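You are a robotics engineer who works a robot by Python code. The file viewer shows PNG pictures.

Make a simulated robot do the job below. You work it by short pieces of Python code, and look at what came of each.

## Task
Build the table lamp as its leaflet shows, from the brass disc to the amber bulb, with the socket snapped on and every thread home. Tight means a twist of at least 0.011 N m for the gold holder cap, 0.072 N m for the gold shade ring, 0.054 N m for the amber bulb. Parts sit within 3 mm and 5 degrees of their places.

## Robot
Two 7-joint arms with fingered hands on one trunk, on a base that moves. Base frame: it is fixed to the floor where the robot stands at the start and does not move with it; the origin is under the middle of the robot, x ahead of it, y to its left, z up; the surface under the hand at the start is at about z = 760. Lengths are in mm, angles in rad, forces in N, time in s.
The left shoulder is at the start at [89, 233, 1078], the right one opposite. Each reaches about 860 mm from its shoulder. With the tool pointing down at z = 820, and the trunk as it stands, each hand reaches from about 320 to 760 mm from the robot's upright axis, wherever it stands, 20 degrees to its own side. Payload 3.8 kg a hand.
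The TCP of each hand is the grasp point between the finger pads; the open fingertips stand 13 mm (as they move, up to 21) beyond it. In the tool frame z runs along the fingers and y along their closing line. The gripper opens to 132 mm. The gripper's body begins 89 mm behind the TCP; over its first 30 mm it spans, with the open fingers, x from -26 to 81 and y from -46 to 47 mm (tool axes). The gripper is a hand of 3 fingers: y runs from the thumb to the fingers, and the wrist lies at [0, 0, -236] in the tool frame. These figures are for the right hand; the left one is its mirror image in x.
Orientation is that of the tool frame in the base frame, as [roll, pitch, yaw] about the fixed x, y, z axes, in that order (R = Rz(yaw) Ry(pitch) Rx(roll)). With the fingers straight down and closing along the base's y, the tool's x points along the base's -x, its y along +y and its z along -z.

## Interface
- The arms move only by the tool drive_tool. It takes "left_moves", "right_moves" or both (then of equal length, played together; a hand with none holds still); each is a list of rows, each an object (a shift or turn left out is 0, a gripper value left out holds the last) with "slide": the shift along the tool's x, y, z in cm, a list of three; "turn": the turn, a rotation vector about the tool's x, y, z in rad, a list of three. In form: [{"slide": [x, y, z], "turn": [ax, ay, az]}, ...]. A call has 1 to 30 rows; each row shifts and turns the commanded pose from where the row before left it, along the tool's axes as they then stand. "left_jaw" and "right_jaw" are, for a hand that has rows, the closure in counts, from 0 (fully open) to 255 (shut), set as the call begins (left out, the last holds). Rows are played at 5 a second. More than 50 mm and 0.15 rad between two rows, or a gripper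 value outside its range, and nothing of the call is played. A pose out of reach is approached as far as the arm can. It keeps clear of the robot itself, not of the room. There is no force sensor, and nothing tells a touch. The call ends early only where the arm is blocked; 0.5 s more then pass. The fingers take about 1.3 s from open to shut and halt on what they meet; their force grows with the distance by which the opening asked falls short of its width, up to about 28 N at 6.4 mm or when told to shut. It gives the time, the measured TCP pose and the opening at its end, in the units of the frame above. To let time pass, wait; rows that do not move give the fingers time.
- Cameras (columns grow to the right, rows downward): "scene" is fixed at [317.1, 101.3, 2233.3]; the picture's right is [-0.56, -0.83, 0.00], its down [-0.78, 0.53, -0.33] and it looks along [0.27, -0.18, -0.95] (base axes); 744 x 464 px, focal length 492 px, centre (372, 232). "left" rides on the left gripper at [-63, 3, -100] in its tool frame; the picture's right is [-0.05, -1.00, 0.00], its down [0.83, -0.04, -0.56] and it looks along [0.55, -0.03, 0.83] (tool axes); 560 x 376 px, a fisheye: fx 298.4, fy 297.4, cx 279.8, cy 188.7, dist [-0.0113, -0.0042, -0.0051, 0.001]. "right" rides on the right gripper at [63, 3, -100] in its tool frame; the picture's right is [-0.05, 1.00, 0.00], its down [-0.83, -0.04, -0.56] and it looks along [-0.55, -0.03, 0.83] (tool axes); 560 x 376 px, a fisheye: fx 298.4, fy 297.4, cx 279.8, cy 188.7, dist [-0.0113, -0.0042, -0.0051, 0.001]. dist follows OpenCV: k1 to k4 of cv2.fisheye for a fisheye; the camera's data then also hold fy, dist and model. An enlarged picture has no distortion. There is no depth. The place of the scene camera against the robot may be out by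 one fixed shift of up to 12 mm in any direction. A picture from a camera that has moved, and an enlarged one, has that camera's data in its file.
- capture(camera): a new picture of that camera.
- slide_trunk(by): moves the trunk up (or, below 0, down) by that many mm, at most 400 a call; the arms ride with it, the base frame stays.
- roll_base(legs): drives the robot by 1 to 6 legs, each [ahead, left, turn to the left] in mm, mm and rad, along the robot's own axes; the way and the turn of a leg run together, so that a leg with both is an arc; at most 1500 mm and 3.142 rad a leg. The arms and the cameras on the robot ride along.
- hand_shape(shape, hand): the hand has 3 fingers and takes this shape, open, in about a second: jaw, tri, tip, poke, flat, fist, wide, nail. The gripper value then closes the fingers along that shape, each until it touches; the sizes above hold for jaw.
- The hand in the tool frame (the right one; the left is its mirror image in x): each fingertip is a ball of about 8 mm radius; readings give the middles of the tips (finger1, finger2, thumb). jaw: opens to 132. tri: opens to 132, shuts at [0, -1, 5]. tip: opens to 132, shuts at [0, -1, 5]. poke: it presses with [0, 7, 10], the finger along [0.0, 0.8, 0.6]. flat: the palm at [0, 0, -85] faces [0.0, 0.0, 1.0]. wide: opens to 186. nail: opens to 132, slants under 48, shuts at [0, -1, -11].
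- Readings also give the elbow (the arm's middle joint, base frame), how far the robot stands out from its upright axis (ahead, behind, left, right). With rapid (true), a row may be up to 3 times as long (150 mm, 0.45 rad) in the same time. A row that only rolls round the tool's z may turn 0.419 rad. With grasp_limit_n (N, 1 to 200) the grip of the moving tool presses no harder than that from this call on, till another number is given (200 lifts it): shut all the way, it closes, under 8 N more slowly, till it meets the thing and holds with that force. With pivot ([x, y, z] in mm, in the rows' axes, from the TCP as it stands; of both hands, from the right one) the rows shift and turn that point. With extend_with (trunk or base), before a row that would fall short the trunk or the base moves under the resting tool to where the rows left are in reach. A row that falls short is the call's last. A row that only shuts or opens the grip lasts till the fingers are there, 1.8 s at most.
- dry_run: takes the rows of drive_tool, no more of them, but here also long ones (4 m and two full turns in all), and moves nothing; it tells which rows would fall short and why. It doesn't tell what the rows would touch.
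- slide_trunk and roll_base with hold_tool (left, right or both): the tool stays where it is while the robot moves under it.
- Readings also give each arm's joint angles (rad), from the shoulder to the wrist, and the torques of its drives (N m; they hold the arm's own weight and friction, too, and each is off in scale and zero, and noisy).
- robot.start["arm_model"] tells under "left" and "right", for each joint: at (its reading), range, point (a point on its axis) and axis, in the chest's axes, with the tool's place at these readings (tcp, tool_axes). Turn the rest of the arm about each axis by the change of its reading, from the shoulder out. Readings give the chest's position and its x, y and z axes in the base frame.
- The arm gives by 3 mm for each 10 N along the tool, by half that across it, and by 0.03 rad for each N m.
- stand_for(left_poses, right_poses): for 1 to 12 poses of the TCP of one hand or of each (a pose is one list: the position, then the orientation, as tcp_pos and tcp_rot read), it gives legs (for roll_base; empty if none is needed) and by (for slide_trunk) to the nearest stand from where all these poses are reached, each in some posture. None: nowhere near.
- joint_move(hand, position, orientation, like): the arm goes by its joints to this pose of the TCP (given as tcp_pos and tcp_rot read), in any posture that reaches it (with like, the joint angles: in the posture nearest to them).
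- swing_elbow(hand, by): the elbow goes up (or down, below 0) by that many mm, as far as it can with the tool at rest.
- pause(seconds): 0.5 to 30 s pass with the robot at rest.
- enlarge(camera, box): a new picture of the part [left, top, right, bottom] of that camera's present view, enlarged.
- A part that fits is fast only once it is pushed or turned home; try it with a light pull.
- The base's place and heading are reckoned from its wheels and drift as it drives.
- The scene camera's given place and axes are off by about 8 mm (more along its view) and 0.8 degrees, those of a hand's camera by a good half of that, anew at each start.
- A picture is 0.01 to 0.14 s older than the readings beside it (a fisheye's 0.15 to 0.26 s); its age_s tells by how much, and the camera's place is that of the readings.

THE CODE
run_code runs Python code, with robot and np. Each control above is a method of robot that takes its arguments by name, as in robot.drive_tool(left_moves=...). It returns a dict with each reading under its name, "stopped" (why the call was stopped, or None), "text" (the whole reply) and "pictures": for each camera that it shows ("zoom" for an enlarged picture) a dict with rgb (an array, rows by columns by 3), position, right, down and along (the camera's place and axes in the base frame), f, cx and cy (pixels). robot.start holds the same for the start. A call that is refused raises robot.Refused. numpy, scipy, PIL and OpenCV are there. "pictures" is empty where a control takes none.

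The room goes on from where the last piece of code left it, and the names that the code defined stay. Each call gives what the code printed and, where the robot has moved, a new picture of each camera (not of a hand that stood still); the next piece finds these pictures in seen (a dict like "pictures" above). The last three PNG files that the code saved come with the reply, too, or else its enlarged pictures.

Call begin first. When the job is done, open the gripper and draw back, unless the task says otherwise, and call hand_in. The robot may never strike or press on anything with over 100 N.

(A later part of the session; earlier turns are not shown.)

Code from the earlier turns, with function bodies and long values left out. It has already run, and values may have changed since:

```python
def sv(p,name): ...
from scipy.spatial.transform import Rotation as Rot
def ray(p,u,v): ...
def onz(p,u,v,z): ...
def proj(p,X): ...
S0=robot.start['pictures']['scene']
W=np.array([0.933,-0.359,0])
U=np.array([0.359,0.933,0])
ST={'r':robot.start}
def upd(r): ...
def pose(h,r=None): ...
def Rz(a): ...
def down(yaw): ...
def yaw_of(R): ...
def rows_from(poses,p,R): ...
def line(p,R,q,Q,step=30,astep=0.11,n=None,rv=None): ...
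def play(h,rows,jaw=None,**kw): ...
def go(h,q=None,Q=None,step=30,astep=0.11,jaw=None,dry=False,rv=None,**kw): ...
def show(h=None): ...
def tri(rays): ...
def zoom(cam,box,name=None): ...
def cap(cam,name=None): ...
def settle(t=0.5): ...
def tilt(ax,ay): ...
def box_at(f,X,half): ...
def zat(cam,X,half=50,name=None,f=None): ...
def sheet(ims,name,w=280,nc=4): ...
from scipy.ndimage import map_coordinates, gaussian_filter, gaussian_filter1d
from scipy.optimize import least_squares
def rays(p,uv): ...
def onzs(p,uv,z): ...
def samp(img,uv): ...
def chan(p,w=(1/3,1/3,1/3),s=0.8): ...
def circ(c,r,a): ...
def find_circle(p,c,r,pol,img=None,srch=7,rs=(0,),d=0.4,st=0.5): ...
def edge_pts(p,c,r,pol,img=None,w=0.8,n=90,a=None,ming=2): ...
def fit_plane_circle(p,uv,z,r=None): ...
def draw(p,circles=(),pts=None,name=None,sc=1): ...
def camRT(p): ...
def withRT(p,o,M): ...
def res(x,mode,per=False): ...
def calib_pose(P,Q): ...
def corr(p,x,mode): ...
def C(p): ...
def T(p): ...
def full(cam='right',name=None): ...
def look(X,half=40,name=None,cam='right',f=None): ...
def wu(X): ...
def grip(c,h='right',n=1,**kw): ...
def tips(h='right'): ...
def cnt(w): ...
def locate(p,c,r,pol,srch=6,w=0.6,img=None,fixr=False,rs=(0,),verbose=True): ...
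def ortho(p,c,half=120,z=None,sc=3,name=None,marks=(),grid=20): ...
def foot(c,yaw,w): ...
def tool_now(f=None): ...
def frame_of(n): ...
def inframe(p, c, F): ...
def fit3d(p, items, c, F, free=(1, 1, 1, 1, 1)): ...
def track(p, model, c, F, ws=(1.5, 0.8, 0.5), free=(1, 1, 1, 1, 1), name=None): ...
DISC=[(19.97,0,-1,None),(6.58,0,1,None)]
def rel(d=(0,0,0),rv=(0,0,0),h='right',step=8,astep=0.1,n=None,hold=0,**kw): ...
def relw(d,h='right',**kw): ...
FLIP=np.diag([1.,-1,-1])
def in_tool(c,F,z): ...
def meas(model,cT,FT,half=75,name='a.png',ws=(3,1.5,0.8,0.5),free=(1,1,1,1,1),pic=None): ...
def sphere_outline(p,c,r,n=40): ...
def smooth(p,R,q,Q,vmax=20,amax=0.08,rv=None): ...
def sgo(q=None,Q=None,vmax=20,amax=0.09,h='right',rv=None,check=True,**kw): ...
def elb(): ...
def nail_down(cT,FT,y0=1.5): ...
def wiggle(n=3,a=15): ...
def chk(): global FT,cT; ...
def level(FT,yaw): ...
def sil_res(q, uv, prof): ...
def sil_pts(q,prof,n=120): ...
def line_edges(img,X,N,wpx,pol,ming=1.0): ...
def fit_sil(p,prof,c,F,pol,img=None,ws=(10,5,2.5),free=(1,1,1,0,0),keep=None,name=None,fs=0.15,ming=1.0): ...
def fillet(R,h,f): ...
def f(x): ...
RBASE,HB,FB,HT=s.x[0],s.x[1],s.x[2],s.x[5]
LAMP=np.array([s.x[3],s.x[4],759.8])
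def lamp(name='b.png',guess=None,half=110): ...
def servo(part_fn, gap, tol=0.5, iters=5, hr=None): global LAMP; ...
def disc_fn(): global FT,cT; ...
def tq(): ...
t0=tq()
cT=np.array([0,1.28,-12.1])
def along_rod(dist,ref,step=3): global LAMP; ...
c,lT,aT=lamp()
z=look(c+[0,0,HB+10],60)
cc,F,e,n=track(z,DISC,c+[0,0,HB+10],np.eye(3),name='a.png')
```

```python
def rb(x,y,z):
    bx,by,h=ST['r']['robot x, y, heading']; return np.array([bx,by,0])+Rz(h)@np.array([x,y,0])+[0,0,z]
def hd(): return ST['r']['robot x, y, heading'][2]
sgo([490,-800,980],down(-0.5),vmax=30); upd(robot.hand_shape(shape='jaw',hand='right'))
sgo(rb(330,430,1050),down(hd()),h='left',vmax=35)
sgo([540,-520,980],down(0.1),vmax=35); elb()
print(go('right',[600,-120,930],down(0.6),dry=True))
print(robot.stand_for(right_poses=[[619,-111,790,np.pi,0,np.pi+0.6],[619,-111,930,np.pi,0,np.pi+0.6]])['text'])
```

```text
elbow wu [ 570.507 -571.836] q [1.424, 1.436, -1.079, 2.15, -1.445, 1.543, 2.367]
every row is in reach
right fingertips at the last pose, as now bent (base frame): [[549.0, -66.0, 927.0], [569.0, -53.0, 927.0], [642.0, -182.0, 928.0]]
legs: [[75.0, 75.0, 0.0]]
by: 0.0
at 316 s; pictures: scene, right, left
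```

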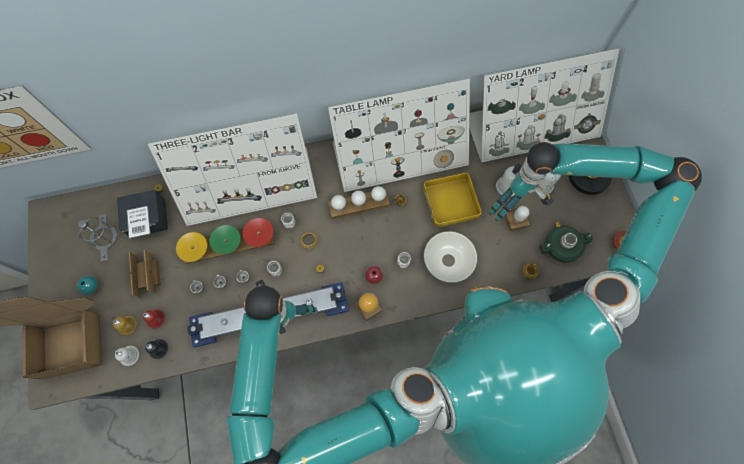

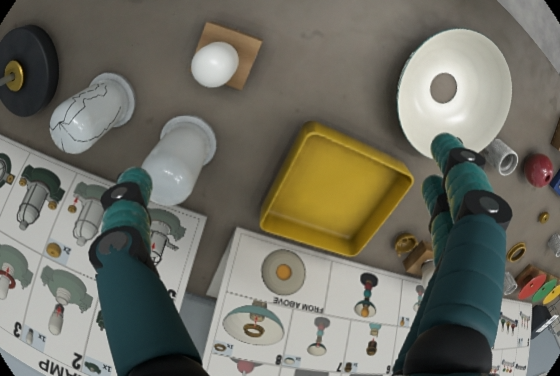

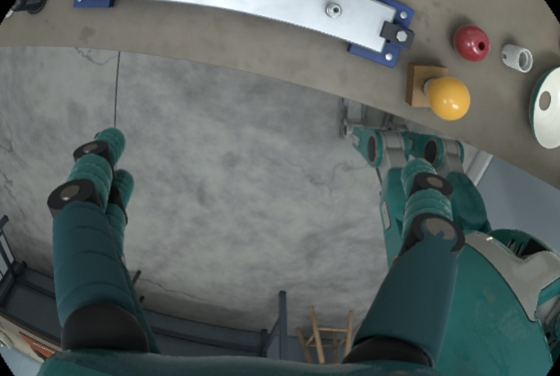

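```python
def stand(w,u,head=None):
    bx,by,h=ST['r']['robot x, y, heading']; P=w*W+u*U
    d=Rz(-h)@(P-[bx,by,0]); legs=[[float(d[0]),float(d[1]),0]]
    if head is not None and abs(head-h)>0.02: legs.append([0,0,float(head-h)])
    r=upd(robot.roll_base(legs=legs)); b=r['robot x, y, heading']; print('base',b,wu(np.array(b)),r['stands out'])
print(wu(np.array(ST['r']['robot x, y, heading'])))
stand(254,135)
sgo([590,-130,920],down(0.2),vmax=35); settle(); elb()
B1=look([619,-111,785],45,'a.png')
sgo([640,-150,900],down(1.6),vmax=35,amax=0.14); settle(); elb()
B2=look([619,-111,785],50,'b.png')
```

```text
[ 253.52  -117.428]
base [288.3, 33.0, -0.147] [257.137 134.289] [434.0, 280.0, 616.0, 579.0]
elbow wu [ 651.149 -203.506] q [1.464, 0.977, -1.211, 2.295, -1.649, 1.56, 2.848]
elbow wu [ 647.395 -206.556] q [1.471, 0.997, -1.26, 2.126, -1.658, 1.496, 1.264]
at 325 s; pictures: scene, right, left, a.png, b.png
```

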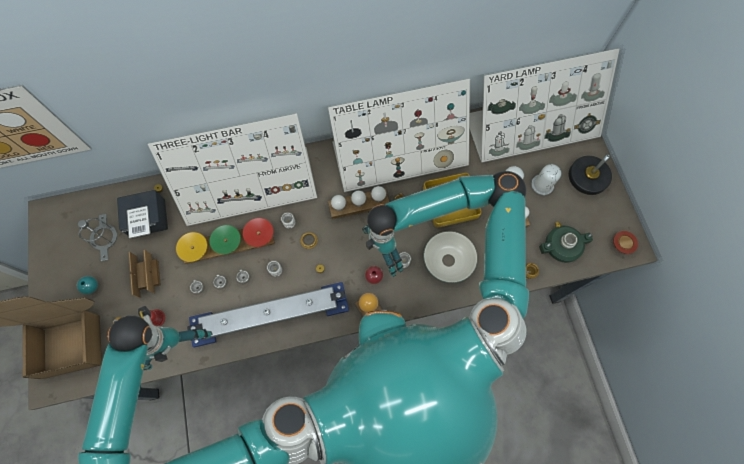

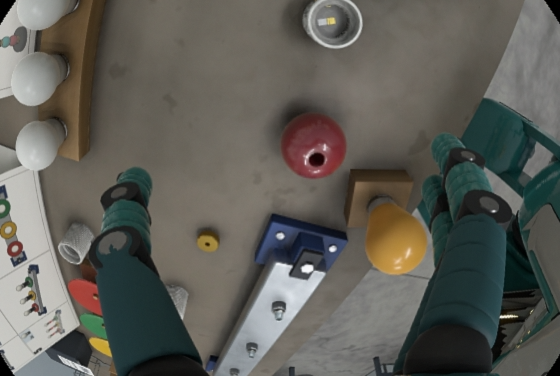

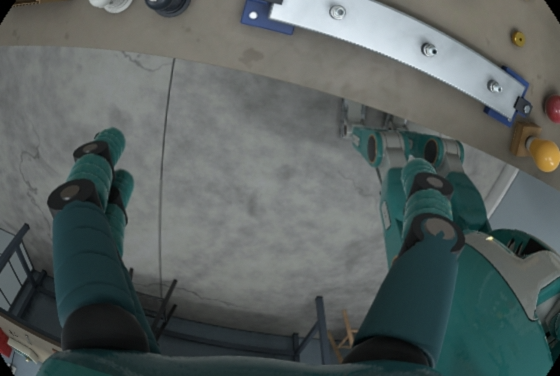

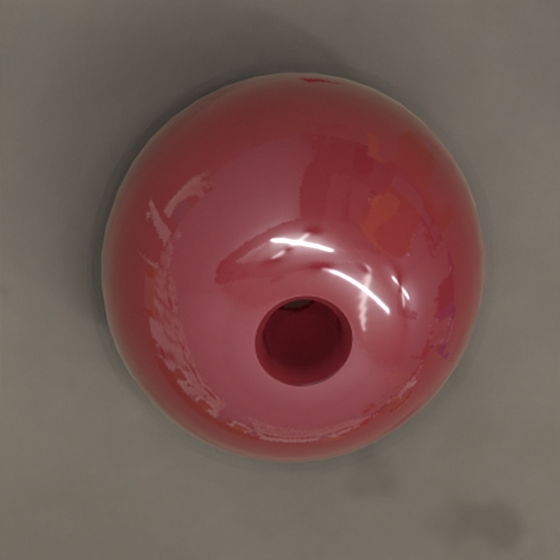

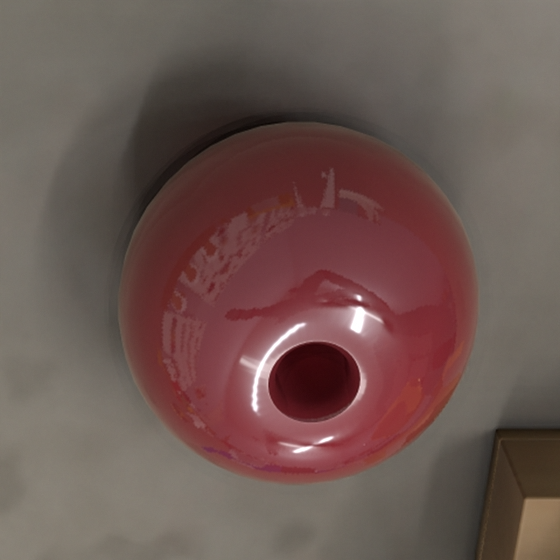

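```python
def sph_pts(p,c,r,img,pol,w,n=120):
    X=sphere_outline(p,np.array(c,float),r,n); N=X-X.mean(0); N/=np.linalg.norm(N,axis=1,keepdims=True)
    return line_edges(img,X,N,w,pol,0.5)
def sph_res(p,uv,c,r): return np.linalg.norm(np.cross(c-p['position'],rays(p,uv)),axis=1)-r
def fit_sph(p,c,r,img,pol=-1,ws=(25,10,4)):
    for w in ws:
        uv=sph_pts(p,c,r,img,pol,w)
        s=least_squares(lambda x: sph_res(p,uv,x,r),c,loss='cauchy',f_scale=0.15 if w<11 else 0.5); c=s.x
    return c,uv[np.abs(s.fun)<0.4],np.median(np.abs(s.fun))
RED=(1,-0.5,-0.5)
X,e=tri([ray(B1,292,267),ray(B2,298,302)]); print(X,e); H,e=tri([ray(B1,304,341),ray(B2,314,381)]); print(H,e)
for pp,uv in ((B1,(102,267)),(B2,(118,302))): print(sph_res(pp,[uv],X,0))
for pp,uv in ((B1,(255,341)),(B2,(269,381))): print(np.linalg.norm(onz(pp,*uv,H[2])-H))
for nm,pp in (('a',B1),('b',B2)):
    c,uv,e=fit_sph(pp,X,25,chan(pp,RED)); print(c,len(uv),e)
    h,r,uv2=locate(pp,H,5.8,1,srch=2,rs=np.arange(-1,1.1,0.25))
    draw(pp,pts=np.vstack([uv,uv2]),name=nm+'.png')
```

```text
[ 614.612 -108.96   784.406] [0.12178854834029286, 0.12178854834032035]
[ 614.857 -108.985  810.447] [0.04785480980547313, 0.0478548098053197]
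[27.904]
[28.239]
6.571933130594632
6.434002920362833
[ 605.837 -112.475  809.537] 120 0.027835511968078208
circle [ 615.026 -108.973  810.447] r 6.56 n 90 med 0.010
[ 617.562 -119.763  808.171] 120 0.019826821473658995
circle [ 614.791 -108.757  810.447] r 6.54 n 90 med 0.016
at 325 s; pictures: a.png, b.png
```

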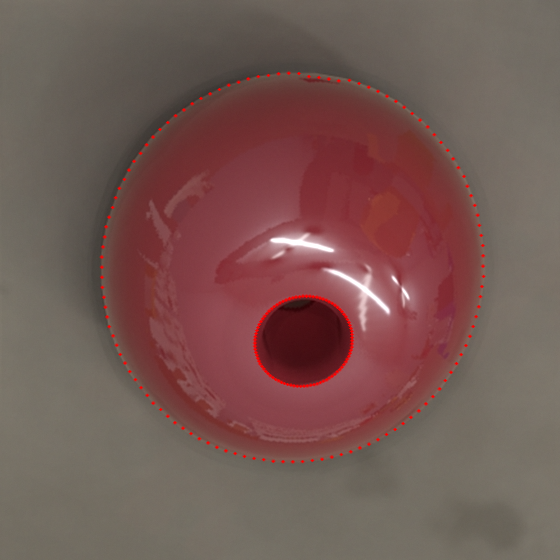

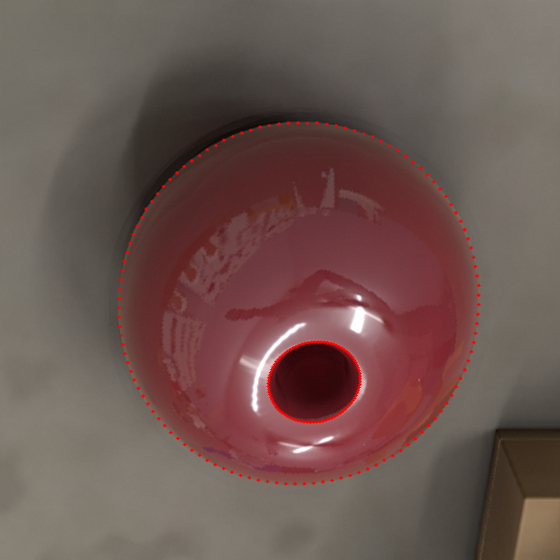

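```python
def ell(a,c): return [(a*np.cos(t),c*np.sin(t)) for t in np.linspace(-1.3,1.3,105)]
E=[]
for pp,c0 in ((B1,[605.837,-112.475,809.537]),(B2,[617.562,-119.763,808.171])):
    uv=sph_pts(pp,c0,25,chan(pp,RED),-1,4); h,r,uv2=locate(pp,H,6.55,1,srch=1,verbose=False); E.append((pp,uv,uv2))
def f(x):
    a,cc,rh=x[:3]; hh=cc*np.sqrt(1-(rh/a)**2); out=[]
    for k,(pp,uv,uv2) in enumerate(E):
        c=np.array([x[3],x[4],760+hh])+x[5+3*k:8+3*k]; q=inframe(pp,c,np.eye(3))
        out+=[sil_res(q,uv,ell(a,cc))/0.05,(np.linalg.norm(onzs(q,uv2,hh)[:,:2],axis=1)-rh)/0.05,x[5+3*k:8+3*k]/0.7]
    return np.concatenate(out)
s=least_squares(f,[28,26,6.55,614.8,-109]+[0]*6,loss='soft_l1'); print(s.x,np.median(np.abs(s.fun))*0.05)
BA,BC,BRH=s.x[:3]; BH=BC*np.sqrt(1-(BRH/BA)**2); print(BH)
BALL=np.array([s.x[3],s.x[4],760+BH])
f_=full(); ortho(f_,BALL,half=140,z=785,name='a.png',sc=2.5,marks=foot(BALL,1.2,75));
```

```text
[  27.862   25.492    6.521  614.897 -109.252   -0.073    0.183    1.431    0.073   -0.183    2.169] 0.05635012306282183
24.784290805660074
at 325 s; pictures: a.png
```

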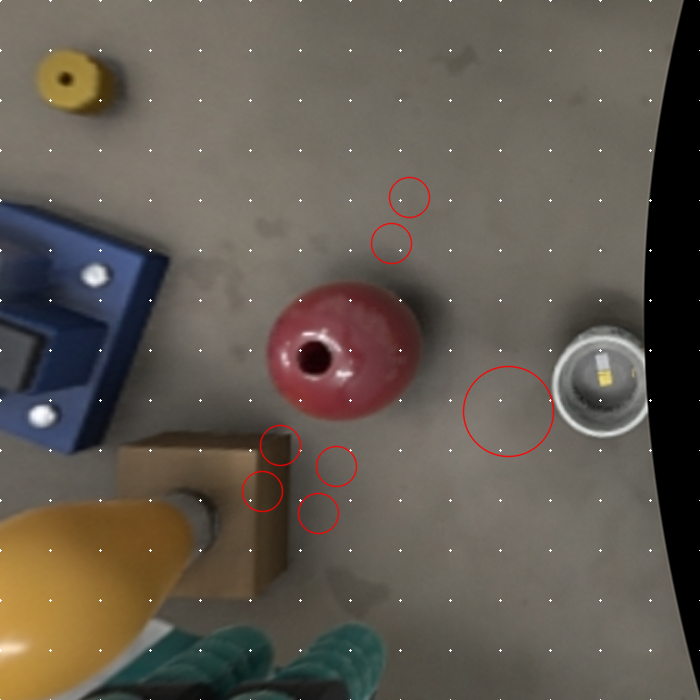

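```python
BPROF=ell(BA,BC)
def ball_meas(c,F,col=RED,name='a.png',half=95,tilt_free=True,pic=None):
    # c: centre in the tool frame, F: axes (z up the bore)
    z=pic
    if z is None:
        f=T(cap('right')); z=zoom('right',box_at(f,np.array(c,float),half)); z['tool']=pose('right')
    q=T(z); img=chan(q,col); c=np.array(c,float)
    c,F,e,n=fit_sil(q,BPROF,c,F,-1,img=img,ws=(20,10,5),ming=0.5)
    g=chan(q)
    qq=inframe(q,c,F); h,r,sc=find_circle(qq,[0,0,BH],BRH,1,img=g,srch=5,st=0.3); uv2=edge_pts(qq,h,BRH,1,img=g,w=0.8)
    for w in (4,2.5):
        X,N=sil_pts(inframe(q,c,F),BPROF); uv=line_edges(img,X,N,w,-1,0.5)
        def un(y): return c+F@y[:3],F@Rot.from_rotvec([y[3],y[4],0]).as_matrix()
        def ff(y):
            qq=inframe(q,*un(y)); return np.r_[sil_res(qq,uv,BPROF),np.linalg.norm(onzs(qq,uv2,BH)[:,:2],axis=1)-BRH]
        s=least_squares(ff,np.zeros(5),loss='soft_l1' if w>3 else 'cauchy',f_scale=0.1,x_scale=[1,1,1,.03,.03]); c,F=un(s.x)
    ok=np.abs(s.fun)<0.35
    if name: draw(q,pts=np.vstack([uv,uv2])[ok],name=name)
    print('ball in tool',c,'axis',F[:,2],'err %.3f n %d/%d'%(np.median(np.abs(s.fun)),ok[:len(uv)].sum(),ok[len(uv):].sum())); ST['z']=z
    return c,F
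Q=down(2.3)
sgo([BALL[0],BALL[1],900],Q,jaw=cnt(76)); sgo([BALL[0],BALL[1],835],Q,vmax=15); settle(); elb()
t,R=tool_now(); cT,FT=ball_meas(R.T@(BALL-t),R.T,half=75); print('world up in tool',R.T[:,2])
```

```text
elbow wu [ 656.175 -172.865] q [1.4, 0.852, -1.388, 2.122, -1.836, 1.424, 0.703]
ball in tool [-0.4   -0.677 49.266] axis [ 0.006  0.005 -1.   ] err 0.058 n 120/80
world up in tool [-0.003  0.004 -1.   ]
at 330 s; pictures: scene, right, a.png
```

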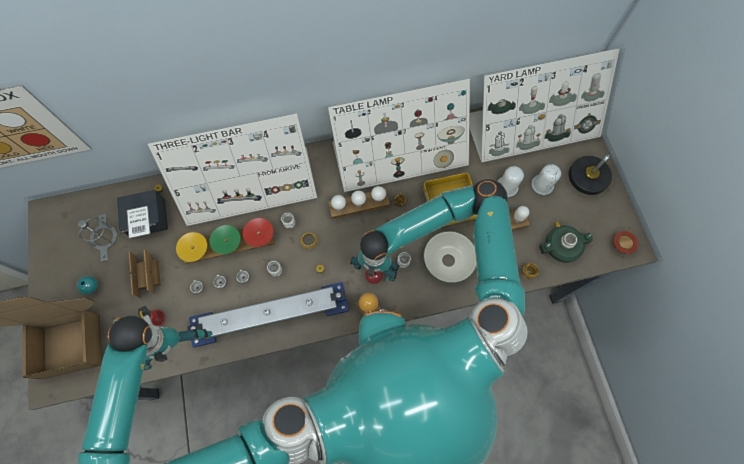

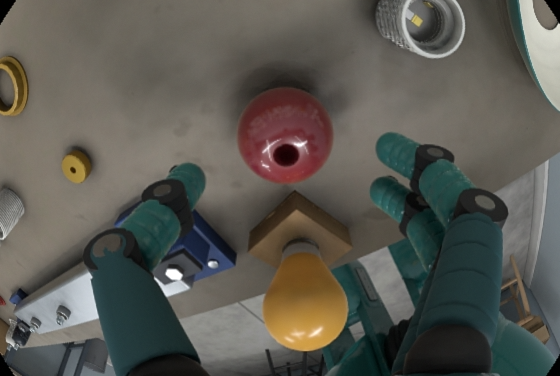

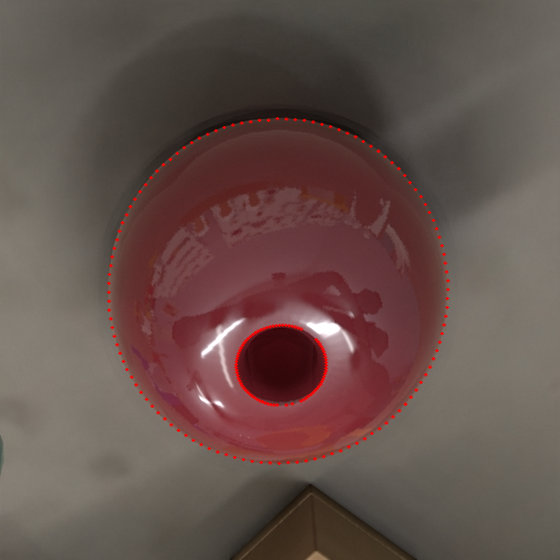

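```python
rel(cT-[0,1.2,14],step=8); settle(); cT,FT=ball_meas([0,1.2,14],FT)
rel(cT-[0,1.2,4],step=4); settle(); cT,FT=ball_meas([0,1.2,4],FT)
grip(255,n=3,grasp_limit_n=20); settle(); print(ST['r']['right_grip_width'],tips().tolist()); cT,FT=ball_meas(cT,FT)
relw([0,0,8],step=4); settle(); print(ST['r']['right_grip_width'],tips().tolist()); cT,FT=ball_meas(cT,FT)
wiggle(2,6); print(ST['r']['right_grip_width'],tips().tolist()); cT,FT=ball_meas(cT,FT,name='b.png')
```

```text
ball in tool [-0.185  2.321 14.425] axis [ 0.009  0.004 -1.   ] err 0.092 n 103/85
ball in tool [1.666 2.094 3.491] axis [ 0.006  0.001 -1.   ] err 0.104 n 95/79
46.9 [[11.9, 32.1, 5.4], [-12.3, 31.6, 5.4], [0.0, -31.2, 4.3]]
ball in tool [1.789 1.861 2.123] axis [ 0.023 -0.004 -1.   ] err 0.159 n 99/75
46.9 [[11.9, 32.1, 5.4], [-12.3, 31.6, 5.4], [0.0, -31.2, 4.3]]
ball in tool [1.77  1.892 2.12 ] axis [ 0.022 -0.005 -1.   ] err 0.133 n 90/76
46.9 [[11.9, 32.1, 5.4], [-12.3, 31.6, 5.4], [0.0, -31.2, 4.3]]
ball in tool [1.752 1.87  2.154] axis [ 0.023 -0.005 -1.   ] err 0.148 n 90/74
at 340 s; pictures: scene, right, a.png, b.png
```

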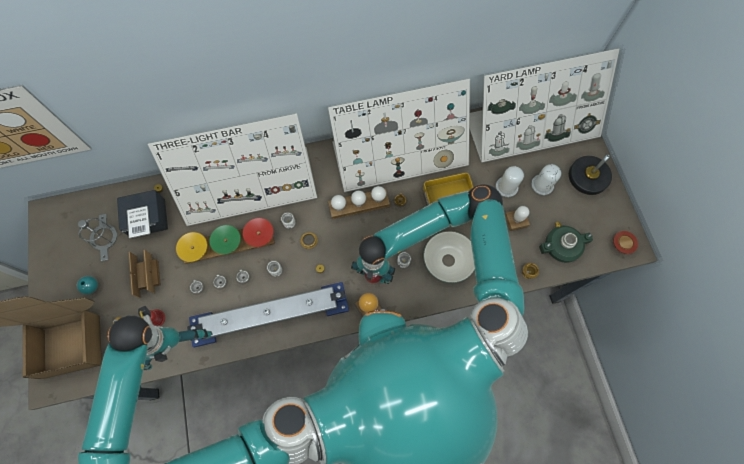

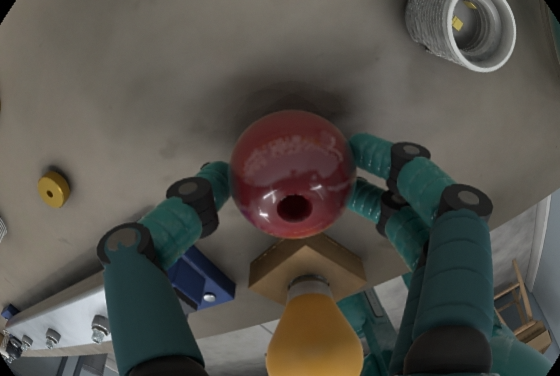

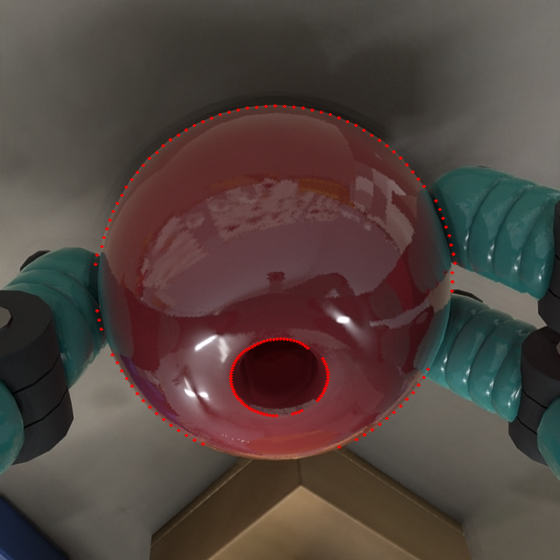

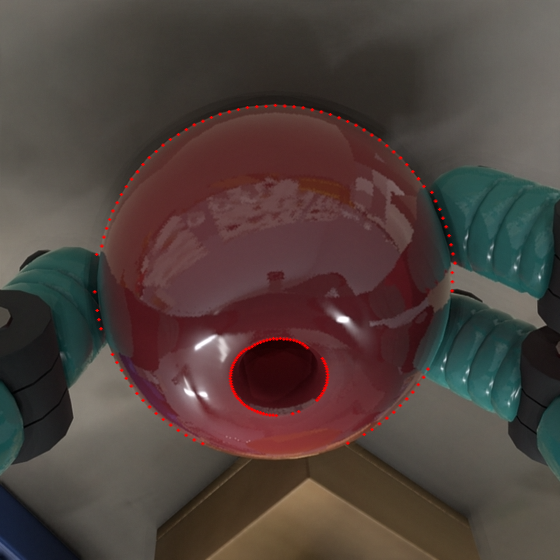

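```python
def col_edges(p,X,N,wpx,ming=2.0):
    t=np.arange(-wpx,wpx+0.01,0.25); m=len(t); D=0; ok=np.ones(len(X),bool)
    for w in np.eye(3):
        img=chan(p,w,0.6); V=np.stack([samp(img,X+N*s) for s in t],1); ok&=~np.isnan(V).any(1)
        D=D+(gaussian_filter1d(np.nan_to_num(V),2,axis=1,order=1,mode='nearest')*4)**2
    D=np.sqrt(D); k=np.argmax(D,1); ok&=(k>1)&(k<m-2); k=np.clip(k,1,m-2); i=np.arange(len(X))
    y0,y1,y2=D[i,k-1],D[i,k],D[i,k+1]; off=0.5*(y0-y2)/np.minimum(y0-2*y1+y2,-1e-9); ok&=y1>ming
    return (X+N*(t[k]+off*0.25)[:,None])[ok]
def circ_edges(q,r,h,wpx,n=90,a=None,ming=2.0):
    a=np.linspace(0,2*np.pi,n,endpoint=False) if a is None else a
    X=proj(q,circ([0,0,h],r,a)); t=proj(q,circ([0,0,h],r,a+0.01))-X; t/=np.linalg.norm(t,axis=1,keepdims=True)
    return col_edges(q,X,np.stack([t[:,1],-t[:,0]],1),wpx,ming)
def bprof(x):
    t=np.linspace(-1.3,1.3,131); rho=x[0]+x[1]*np.cos(2*t)+x[2]*np.cos(4*t)
    return list(zip(rho*np.cos(t),rho*np.sin(t)))
ZH=ST['z']; E=[]
for pp,c,F in ((B1,BALL+[0,0,1.5],np.eye(3)),(B2,BALL+[0,0,2],np.eye(3)),(T(ZH),cT,FT)):
    q=inframe(pp,c,F); X,N=sil_pts(q,BPROF); E.append((pp,c,F,col_edges(q,X,N,6),circ_edges(q,BRH,BH,5)))
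def f(x):
    out=[]; prof=bprof(x)
    for k,(pp,c,F,uv,uv2) in enumerate(E):
        y=x[5+3*k:8+3*k]; F2=F if k<2 else F@Rot.from_rotvec([x[14],x[15],0]).as_matrix()
        if k<2:
            c2=np.array([x[16],x[17],760+x[4]])+y; out.append(y/0.7)
        else: c2=c+y
        q=inframe(pp,c2,F2)
        out+=[sil_res(q,uv,prof)/0.05,(np.linalg.norm(onzs(q,uv2,x[4])[:,:2],axis=1)-x[3])/0.05]
    return np.concatenate(out)
s=least_squares(f,[26.7,1.2,0,6.55,25]+[0]*11+[614.9,-109.2],loss='cauchy',x_scale=[1]*14+[.03,.03,1,1]); x=s.x; print(x,np.median(np.abs(s.fun))*0.05)
print(cT+x[11:14],(FT@Rot.from_rotvec([x[14],x[15],0]).as_matrix())[:,2]); print(np.array(bprof(x))[65::8].T)
draw(ZH,pts=np.vstack(E[2][3:]),name='a.png',sc=1.5);
```

```text
[  28.412   -0.83     0.275    6.542   25.224    0.028    0.024    0.219   -0.028   -0.024    0.542   -0.529   -0.071    1.791   -0.009   -0.014  614.917
 -109.04 ] 0.03787876636589971
[1.223 1.799 3.945] [ 0.007 -0.001 -1.   ]
[[27.857 27.489 26.412 24.695 22.414 19.62  16.337 12.575  8.376]
 [ 0.     4.436  8.753 12.857 16.688 20.202 23.335 25.98  27.988]]
at 340 s; pictures: a.png
```

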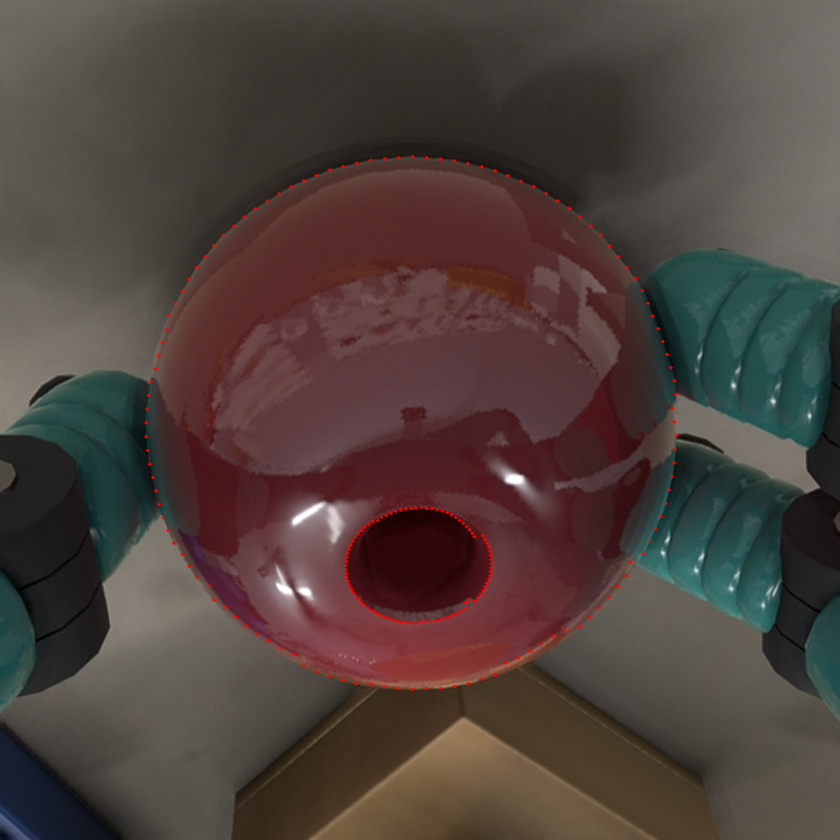

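```python
BR=27.88; BH=25.22; BRH=6.54
def ball_meas(c,F,name='a.png',half=95,pic=None,ws=(16,8,4,3)):
    z=pic; c=np.array(c,float)
    if z is None:
        f=T(cap('right')); z=zoom('right',box_at(f,c,half)); z['tool']=pose('right')
    q=T(z)
    for w in ws:
        X=sphere_outline(q,c,BR,120); N=X-X.mean(0); N/=np.linalg.norm(N,axis=1,keepdims=True); uv=col_edges(q,X,N,w)
        s=least_squares(lambda x: sph_res(q,uv,x,BR),c,loss='cauchy',f_scale=0.1 if w<6 else 0.3); c=s.x
    ok=np.abs(s.fun)<0.3; e1=np.median(np.abs(s.fun))
    qq=inframe(q,c,F); h,r,sc=find_circle(qq,[0,0,BH],BRH,1,srch=5,st=0.3); F=F@frame_of(h)
    for w in (5,3):
        uv2=circ_edges(inframe(q,c,F),BRH,BH,w)
        un=lambda y:F@Rot.from_rotvec([y[0],y[1],0]).as_matrix()
        s=least_squares(lambda y:np.linalg.norm(onzs(inframe(q,c,un(y)),uv2,BH)[:,:2],axis=1)-BRH,[0,0],loss='cauchy',f_scale=0.1,x_scale=[.03,.03]); F=un(s.x)
    ok2=np.abs(s.fun)<0.3
    if name: draw(q,pts=np.vstack([uv[ok],uv2[ok2]]),name=name)
    print('ball in tool',c,'axis',F[:,2],'err %.3f %.3f n %d/%d'%(e1,np.median(np.abs(s.fun)),ok.sum(),ok2.sum())); ST['z']=z
    return c,F
cT,FT=ball_meas([1.2,1.8,3.9],FLIP)
p,R=pose('right'); sgo([p[0],p[1],970],vmax=20); sgo(rb(390,-330,980),level(FT,0.2),vmax=25,amax=0.14); settle(); cT,FT=ball_meas(cT,FT); elb()
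stand(254,-117); elb(); cT,FT=ball_meas(cT,FT)
```

```text
ball in tool [1.218 1.831 3.731] axis [ 0.014 -0.002 -1.   ] err 0.049 0.038 n 112/83
ball in tool [1.015 1.759 3.765] axis [ 0.022 -0.004 -1.   ] err 0.087 0.030 n 110/90
elbow wu [ 536.819 -340.365] q [1.442, 1.595, -1.173, 2.075, -1.4, 1.489, 2.051]
base [195.6, -201.5, -0.15] [ 254.833 -117.779] [444.0, 280.0, 618.0, 601.0]
elbow wu [ 529.484 -592.44 ] q [1.442, 1.595, -1.173, 2.075, -1.398, 1.487, 2.051]
ball in tool [0.932 1.806 3.867] axis [ 0.023 -0.006 -1.   ] err 0.077 0.032 n 114/90
at 351 s; pictures: scene, right, left, a.png
```

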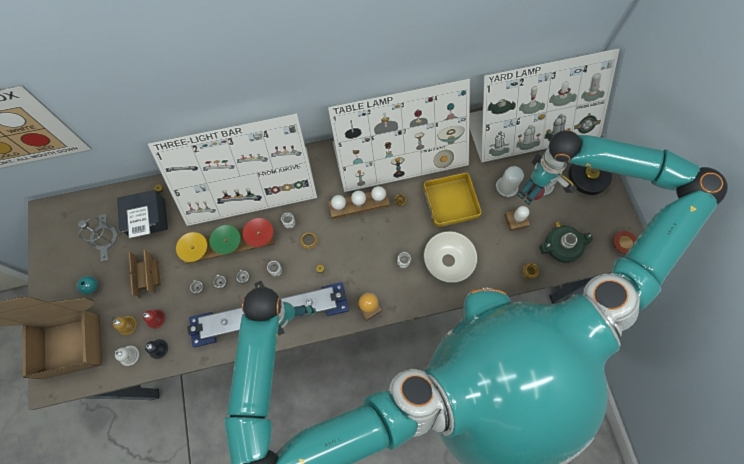

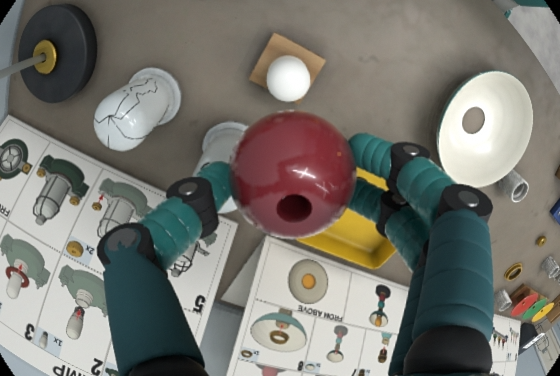

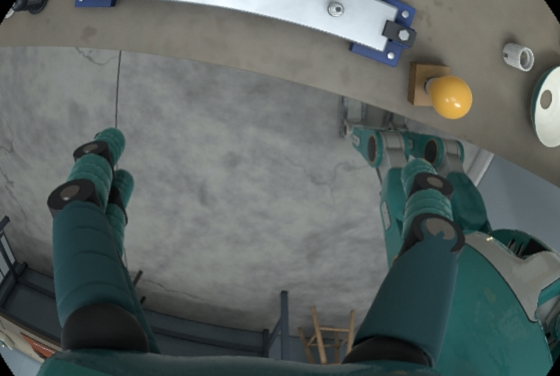

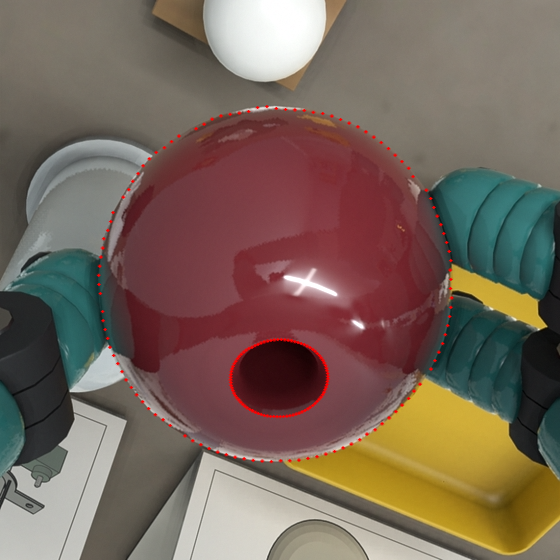

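```python
sgo([490,-760,975],level(FT,-0.4),vmax=22); elb()
sgo([503,-879.5,960],level(FT,-1.15),vmax=18); settle(); elb()
def lamp_find():
    global LAMP
    z=look(LAMP+[0,0,25],110); img=chan(z,(1.5,0,-1))
    c,r,sc=find_circle(z,LAMP+[0,0,HB-3],RBASE,1,img=img,srch=16,st=1,d=1.5); print('coarse',c,sc); LAMP=np.array([c[0],c[1],759.8])
    return lamp()
c,lT,aT=lamp_find()
def ball_fn():
    global cT,FT
    cT,FT=ball_meas(cT,FT); return cT-BH*FT[:,2],FT[:,2]
d,aT=servo(ball_fn,12,tol=2,iters=2)
d,aT=servo(ball_fn,4,iters=6)
```

```text
elbow wu [ 458.011 -630.225] q [1.264, 1.861, -1.21, 1.765, -1.304, 1.391, 2.03]
elbow wu [ 493.731 -620.337] q [1.218, 1.71, -1.227, 1.222, -1.283, 1.433, 2.37]
coarse [ 503.435 -881.693  783.374] 4.030444152193339
lamp [ 503.436 -882.085  760.327] err 0.029 n 93 | tip in tool [-3.209  1.563 57.134] axis [ 0.018 -0.01  -1.   ]
ball in tool [0.76  1.718 4.78 ] axis [ 0.001 -0.003 -1.   ] err 0.145 0.116 n 100/81
lamp [ 503.429 -882.083  760.314] err 0.029 n 93 | tip in tool [-3.204  1.557 57.147] axis [ 0.018 -0.01  -1.   ]
  off [-3.718 -0.358 15.15 ] tilt [-0.007 -0.017  0.   ]
ball in tool [0.695 1.762 4.828] axis [ 0.002 -0.004 -1.   ] err 0.138 0.103 n 99/86
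lamp [ 503.492 -881.585  759.981] err 0.027 n 93 | tip in tool [-0.238  1.305 42.351] axis [ 0.017 -0.011 -1.   ]
  off [-0.672 -0.691  0.306] tilt [-0.007 -0.015  0.   ]
ball in tool [0.701 1.7   4.879] axis [ 0.001 -0.001 -1.   ] err 0.126 0.105 n 103/83
lamp [ 503.49  -881.596  759.997] err 0.030 n 93 | tip in tool [-0.247  1.298 42.334] axis [ 0.017 -0.011 -1.   ]
  off [-0.852 -0.48   8.236] tilt [-0.009 -0.016  0.   ]
ball in tool [0.631 1.759 4.924] axis [ 0.001 -0.004 -1.   ] err 0.134 0.108 n 93/85
lamp [ 504.465 -882.588  760.299] err 0.031 n 92 | tip in tool [ 0.272  1.16  33.887] axis [ 0.017 -0.01  -1.   ]
  off [-0.252 -0.741 -0.256] tilt [-0.006 -0.016  0.   ]
ball in tool [0.579 1.691 5.047] axis [ 0.002 -0.001 -1.   ] err 0.123 0.141 n 104/81
lamp [ 503.503 -881.718  760.538] err 0.032 n 93 | tip in tool [ 0.515  1.218 34.552] axis [ 0.018 -0.01  -1.   ]
  off [ 0.055 -0.532  0.286] tilt [-0.009 -0.016 -0.   ]
ball in tool [0.615 1.698 4.982] axis [ 0.001 -0.001 -1.   ] err 0.126 0.117 n 99/84
lamp [ 503.324 -882.27   760.122] err 0.027 n 93 | tip in tool [ 0.271  2.713 34.121] axis [ 0.018 -0.009 -1.   ]
  off [-0.246  0.951 -0.08 ] tilt [-0.008 -0.017  0.   ]
ball in tool [0.585 1.749 5.054] axis [ 0.001 -0.003 -1.   ] err 0.119 0.129 n 101/84
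lamp [ 504.389 -882.428  760.822] err 0.034 n 92 | tip in tool [ 0.611  1.218 34.53 ] axis [ 0.018 -0.01  -1.   ]
  off [ 0.128 -0.638  0.257] tilt [-0.007 -0.017  0.   ]
ball in tool [0.643 1.771 4.913] axis [ 0.001 -0.003 -1.   ] err 0.132 0.102 n 100/86
lamp [ 504.067 -882.161  760.441] err 0.032 n 93 | tip in tool [-0.137  1.931 34.239] axis [ 0.017 -0.009 -1.   ]
  off [-0.69   0.056  0.107] tilt [-0.006 -0.016  0.   ]
at 364 s; pictures: scene, right, a.png, b.png
```

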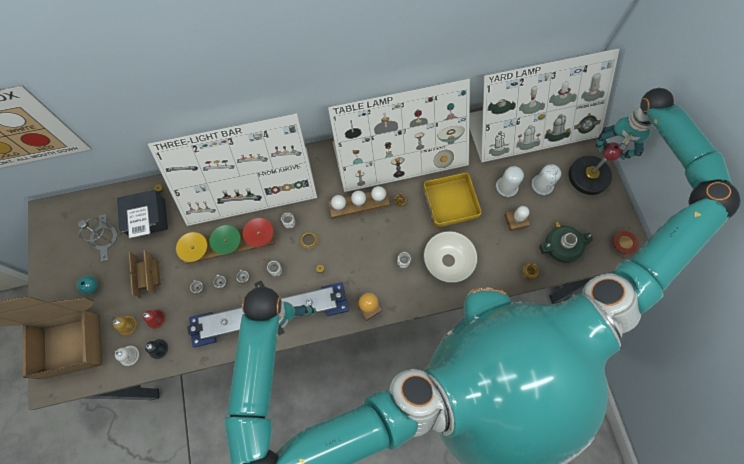

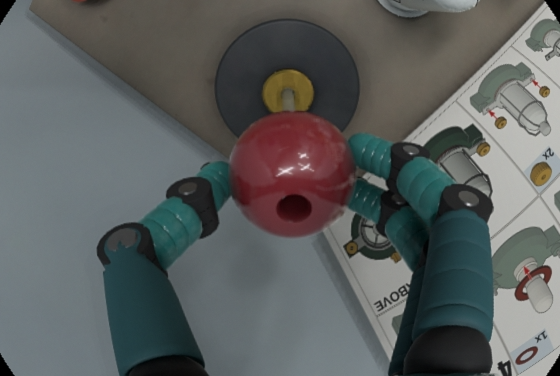

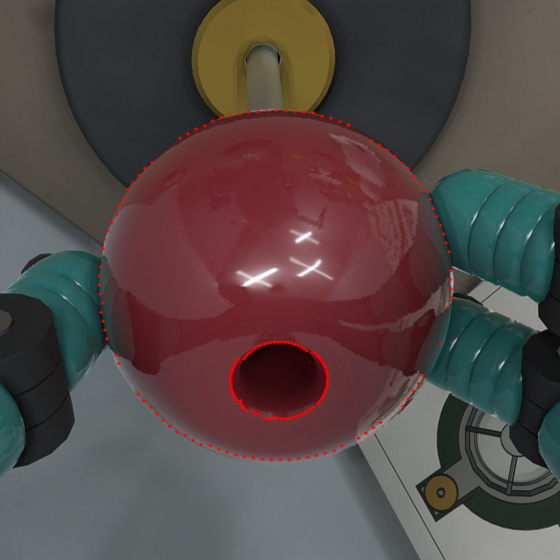

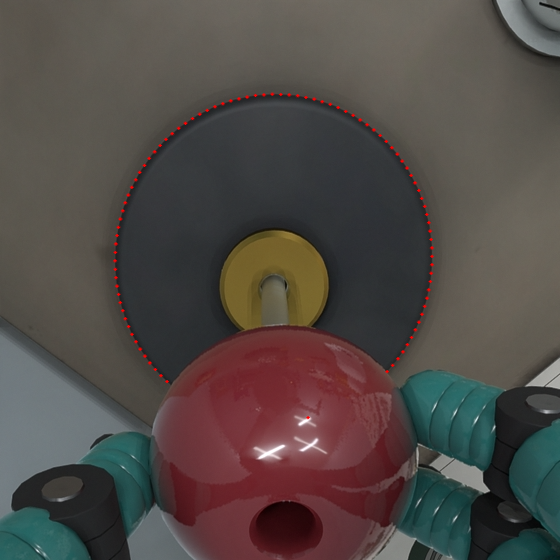

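```python
cT=np.array([1.0,1.8,3.9]); FT=FLIP@Rot.from_rotvec([0,0.012,0]).as_matrix(); print(FT[:,2])
t0=tq(); ref=cT-BH*FT[:,2]
along_rod(9,ref,step=2); along_rod(8,ref,step=2)
c,lT,aT=lamp(); ball_meas(cT,FT);
```

```text
[ 0.012  0.    -1.   ]
lamp [ 504.072 -882.141  760.418] err 0.028 n 92 | tip in tool [-0.12   1.944 34.261] axis [ 0.017 -0.009 -1.   ]
   lat [-0.729  0.097 -0.013]
   dq [ 0.56  0.22 -0.16  0.28 -0.05  0.    0.  ]
lamp [ 503.424 -882.355  760.044] err 0.038 n 91 | tip in tool [ 1.356  1.421 25.299] axis [ 0.018 -0.01  -1.   ]
   lat [ 0.592 -0.339  0.014]
   dq [ 0.23  0.47 -0.08  0.06 -0.03 -0.01 -0.01]
lamp [ 504.679 -882.505  760.657] err 0.032 n 91 | tip in tool [ 0.56   1.338 16.384] axis [ 0.018 -0.009 -1.   ]
ball in tool [0.642 1.763 4.778] axis [ 0.006 -0.009 -1.   ] err 0.112 0.131 n 98/83
at 368 s; pictures: scene, right, b.png, a.png
```

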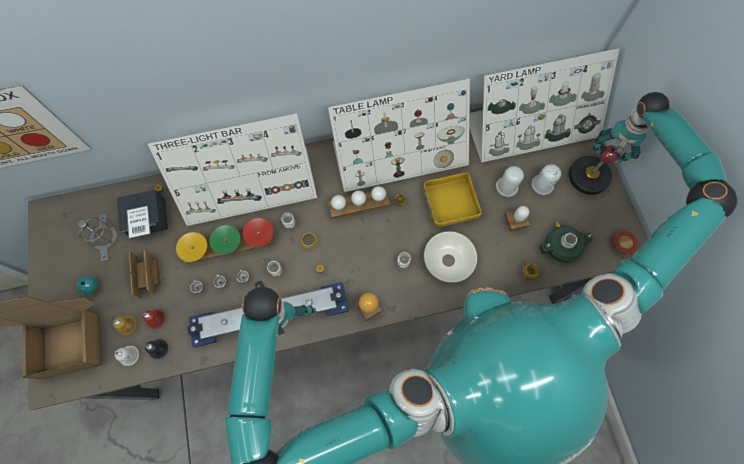

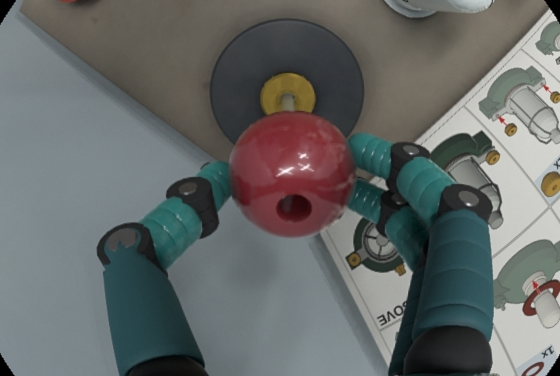

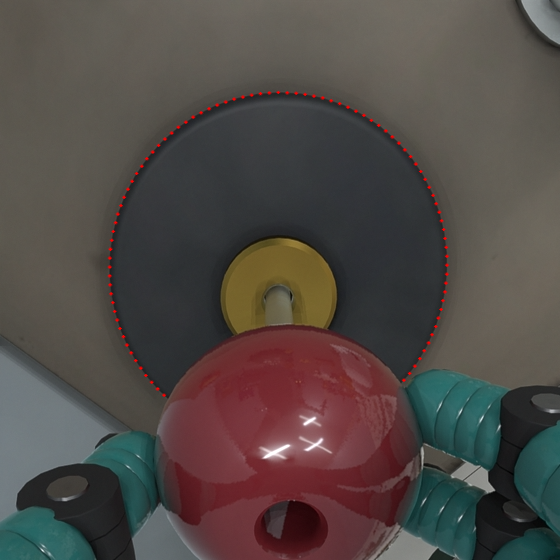

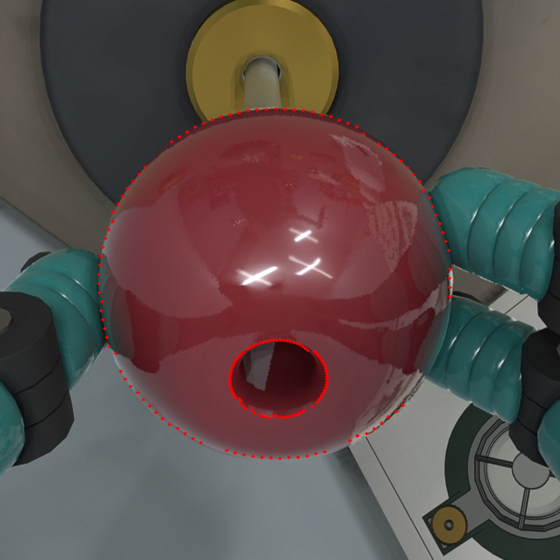

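```python
for dist in (20,27,27): along_rod(dist,cT)
c,lT,aT=lamp(); rem=(lT+aT*HT)[2]+77.0; print('remaining',rem)
along_rod(rem-0.7,cT,step=2.5)
c,lT,aT=lamp(); ball_meas(cT,FT);
```

```text
lamp [ 504.676 -882.509  760.65 ] err 0.032 n 91 | tip in tool [ 0.557  1.334 16.392] axis [ 0.018 -0.009 -1.   ]
   lat [-0.217 -0.583  0.002]
   dq [ 0.38  0.75 -0.2   0.14 -0.02 -0.01 -0.01]
lamp [ 503.821 -882.433  760.583] err 0.032 n 87 | tip in tool [ 1.767  1.485 -3.602] axis [ 0.017 -0.01  -1.   ]
   lat [ 0.64  -0.239  0.013]
   dq [ 0.35  1.74 -0.41  0.11 -0.05  0.02 -0.02]
lamp [ 503.892 -882.993  761.41 ] err 0.025 n 83 | tip in tool [  1.218   2.074 -30.779] axis [ 0.018 -0.009 -1.   ]
   lat [-0.412  0.594 -0.013]
   dq [ 0.7   1.58 -0.64  0.14 -0.03 -0.03  0.  ]
lamp [ 503.958 -882.284  760.665] err 0.030 n 82 | tip in tool [  2.831   0.969 -56.367] axis [ 0.018 -0.01  -1.   ]
remaining 20.633107004528952
lamp [ 503.957 -882.28   760.629] err 0.032 n 83 | tip in tool [  2.835   0.97  -56.332] axis [ 0.018 -0.01  -1.   ]
   lat [ 0.771 -0.254  0.016]
   dq [ 0.8   1.6  -0.98  0.06 -0.04  0.06 -0.03]
lamp [ 504.186 -882.876  760.137] err 0.040 n 74 | tip in tool [  1.853   1.358 -76.853] axis [ 0.017 -0.01  -1.   ]
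ball in tool [0.936 1.831 3.9  ] axis [ 0.012 -0.02  -1.   ] err 0.082 0.065 n 104/59
at 378 s; pictures: scene, right, b.png, a.png
```

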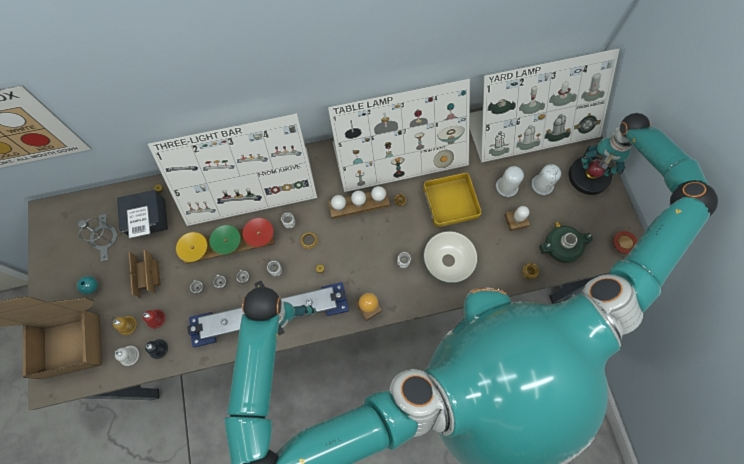

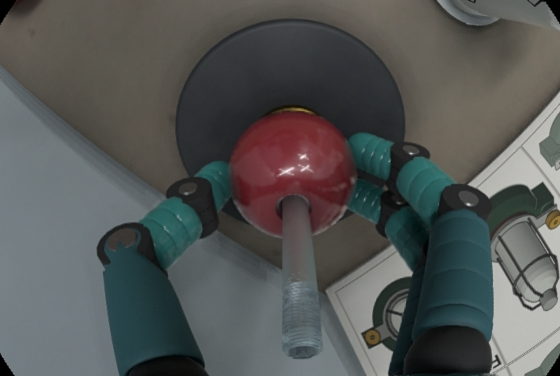

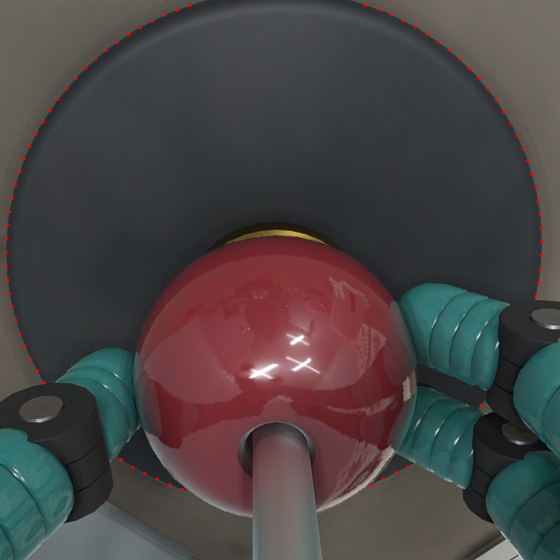

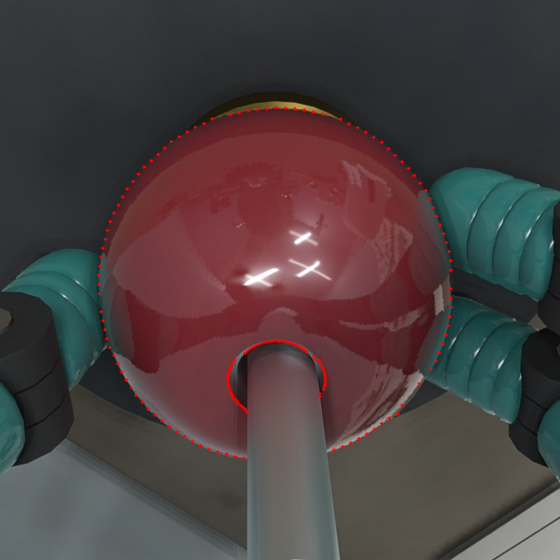

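```python
grip(cnt(72),n=3); settle()
rel(aT*120,step=14); settle(); c,lT,aT=lamp()
cb,Fb=ball_meas(lT+aT*(HB+10+BH),FLIP,half=60); print('ball height',(cb-lT)@aT, 'off',cb-lT-aT*((cb-lT)@aT))
sgo([490,-760,1020],down(-0.4),vmax=30); sgo(rb(390,-330,1050),down(0.2),vmax=30)
sgo(rb(270,400,1120),down(hd()),h='left',vmax=30); show()
for uv in [(158,392),(100,400),(552,300)]:
    X=onz(S0,*uv,0); print(uv,wu(X))
zoom('scene',[0,230,200,430],'c.png');
```

```text
lamp [ 504.555 -881.857  760.032] err 0.034 n 120 | tip in tool [ 0.399  1.594 43.308] axis [ 0.019 -0.01  -1.   ]
ball in tool [ -1.416   2.179 128.751] axis [-0.008 -0.01  -1.   ] err 0.153 0.188 n 90/39
ball height 56.39576241517086 off [-0.194 -0.231 -0.001]
left p [ 521.2  154.4 1121.8] yaw -0.155 z [ 0.005  0.003 -1.   ] w 131.8 elb [286.7, 330.4, 1305.3] q [1.503, 2.094, -0.942, 2.215, -1.031, 1.693, -0.988]
right p [ 530.7 -587.7 1050.5] yaw 0.199 z [-0.    -0.009 -1.   ] w 72.5 elb [275.9, -742.8, 1257.5] q [1.477, 1.595, -1.038, 2.018, -1.307, 1.649, 2.019]
base [195.4, -201.9, -0.15] chest [187.8, -196.3, 1175.5] [0.973, -0.1497, -0.1756] out [441.0, 280.0, 614.0, 598.0] trunk [-470.0, 11.0] t 390.0
(158, 392) [ 508.511 1098.471]
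(100, 400) [ 531.988 1343.859]
(552, 300) [ 503.414 -694.606]
at 390 s; pictures: scene, right, left, b.png, a.png, c.png
```

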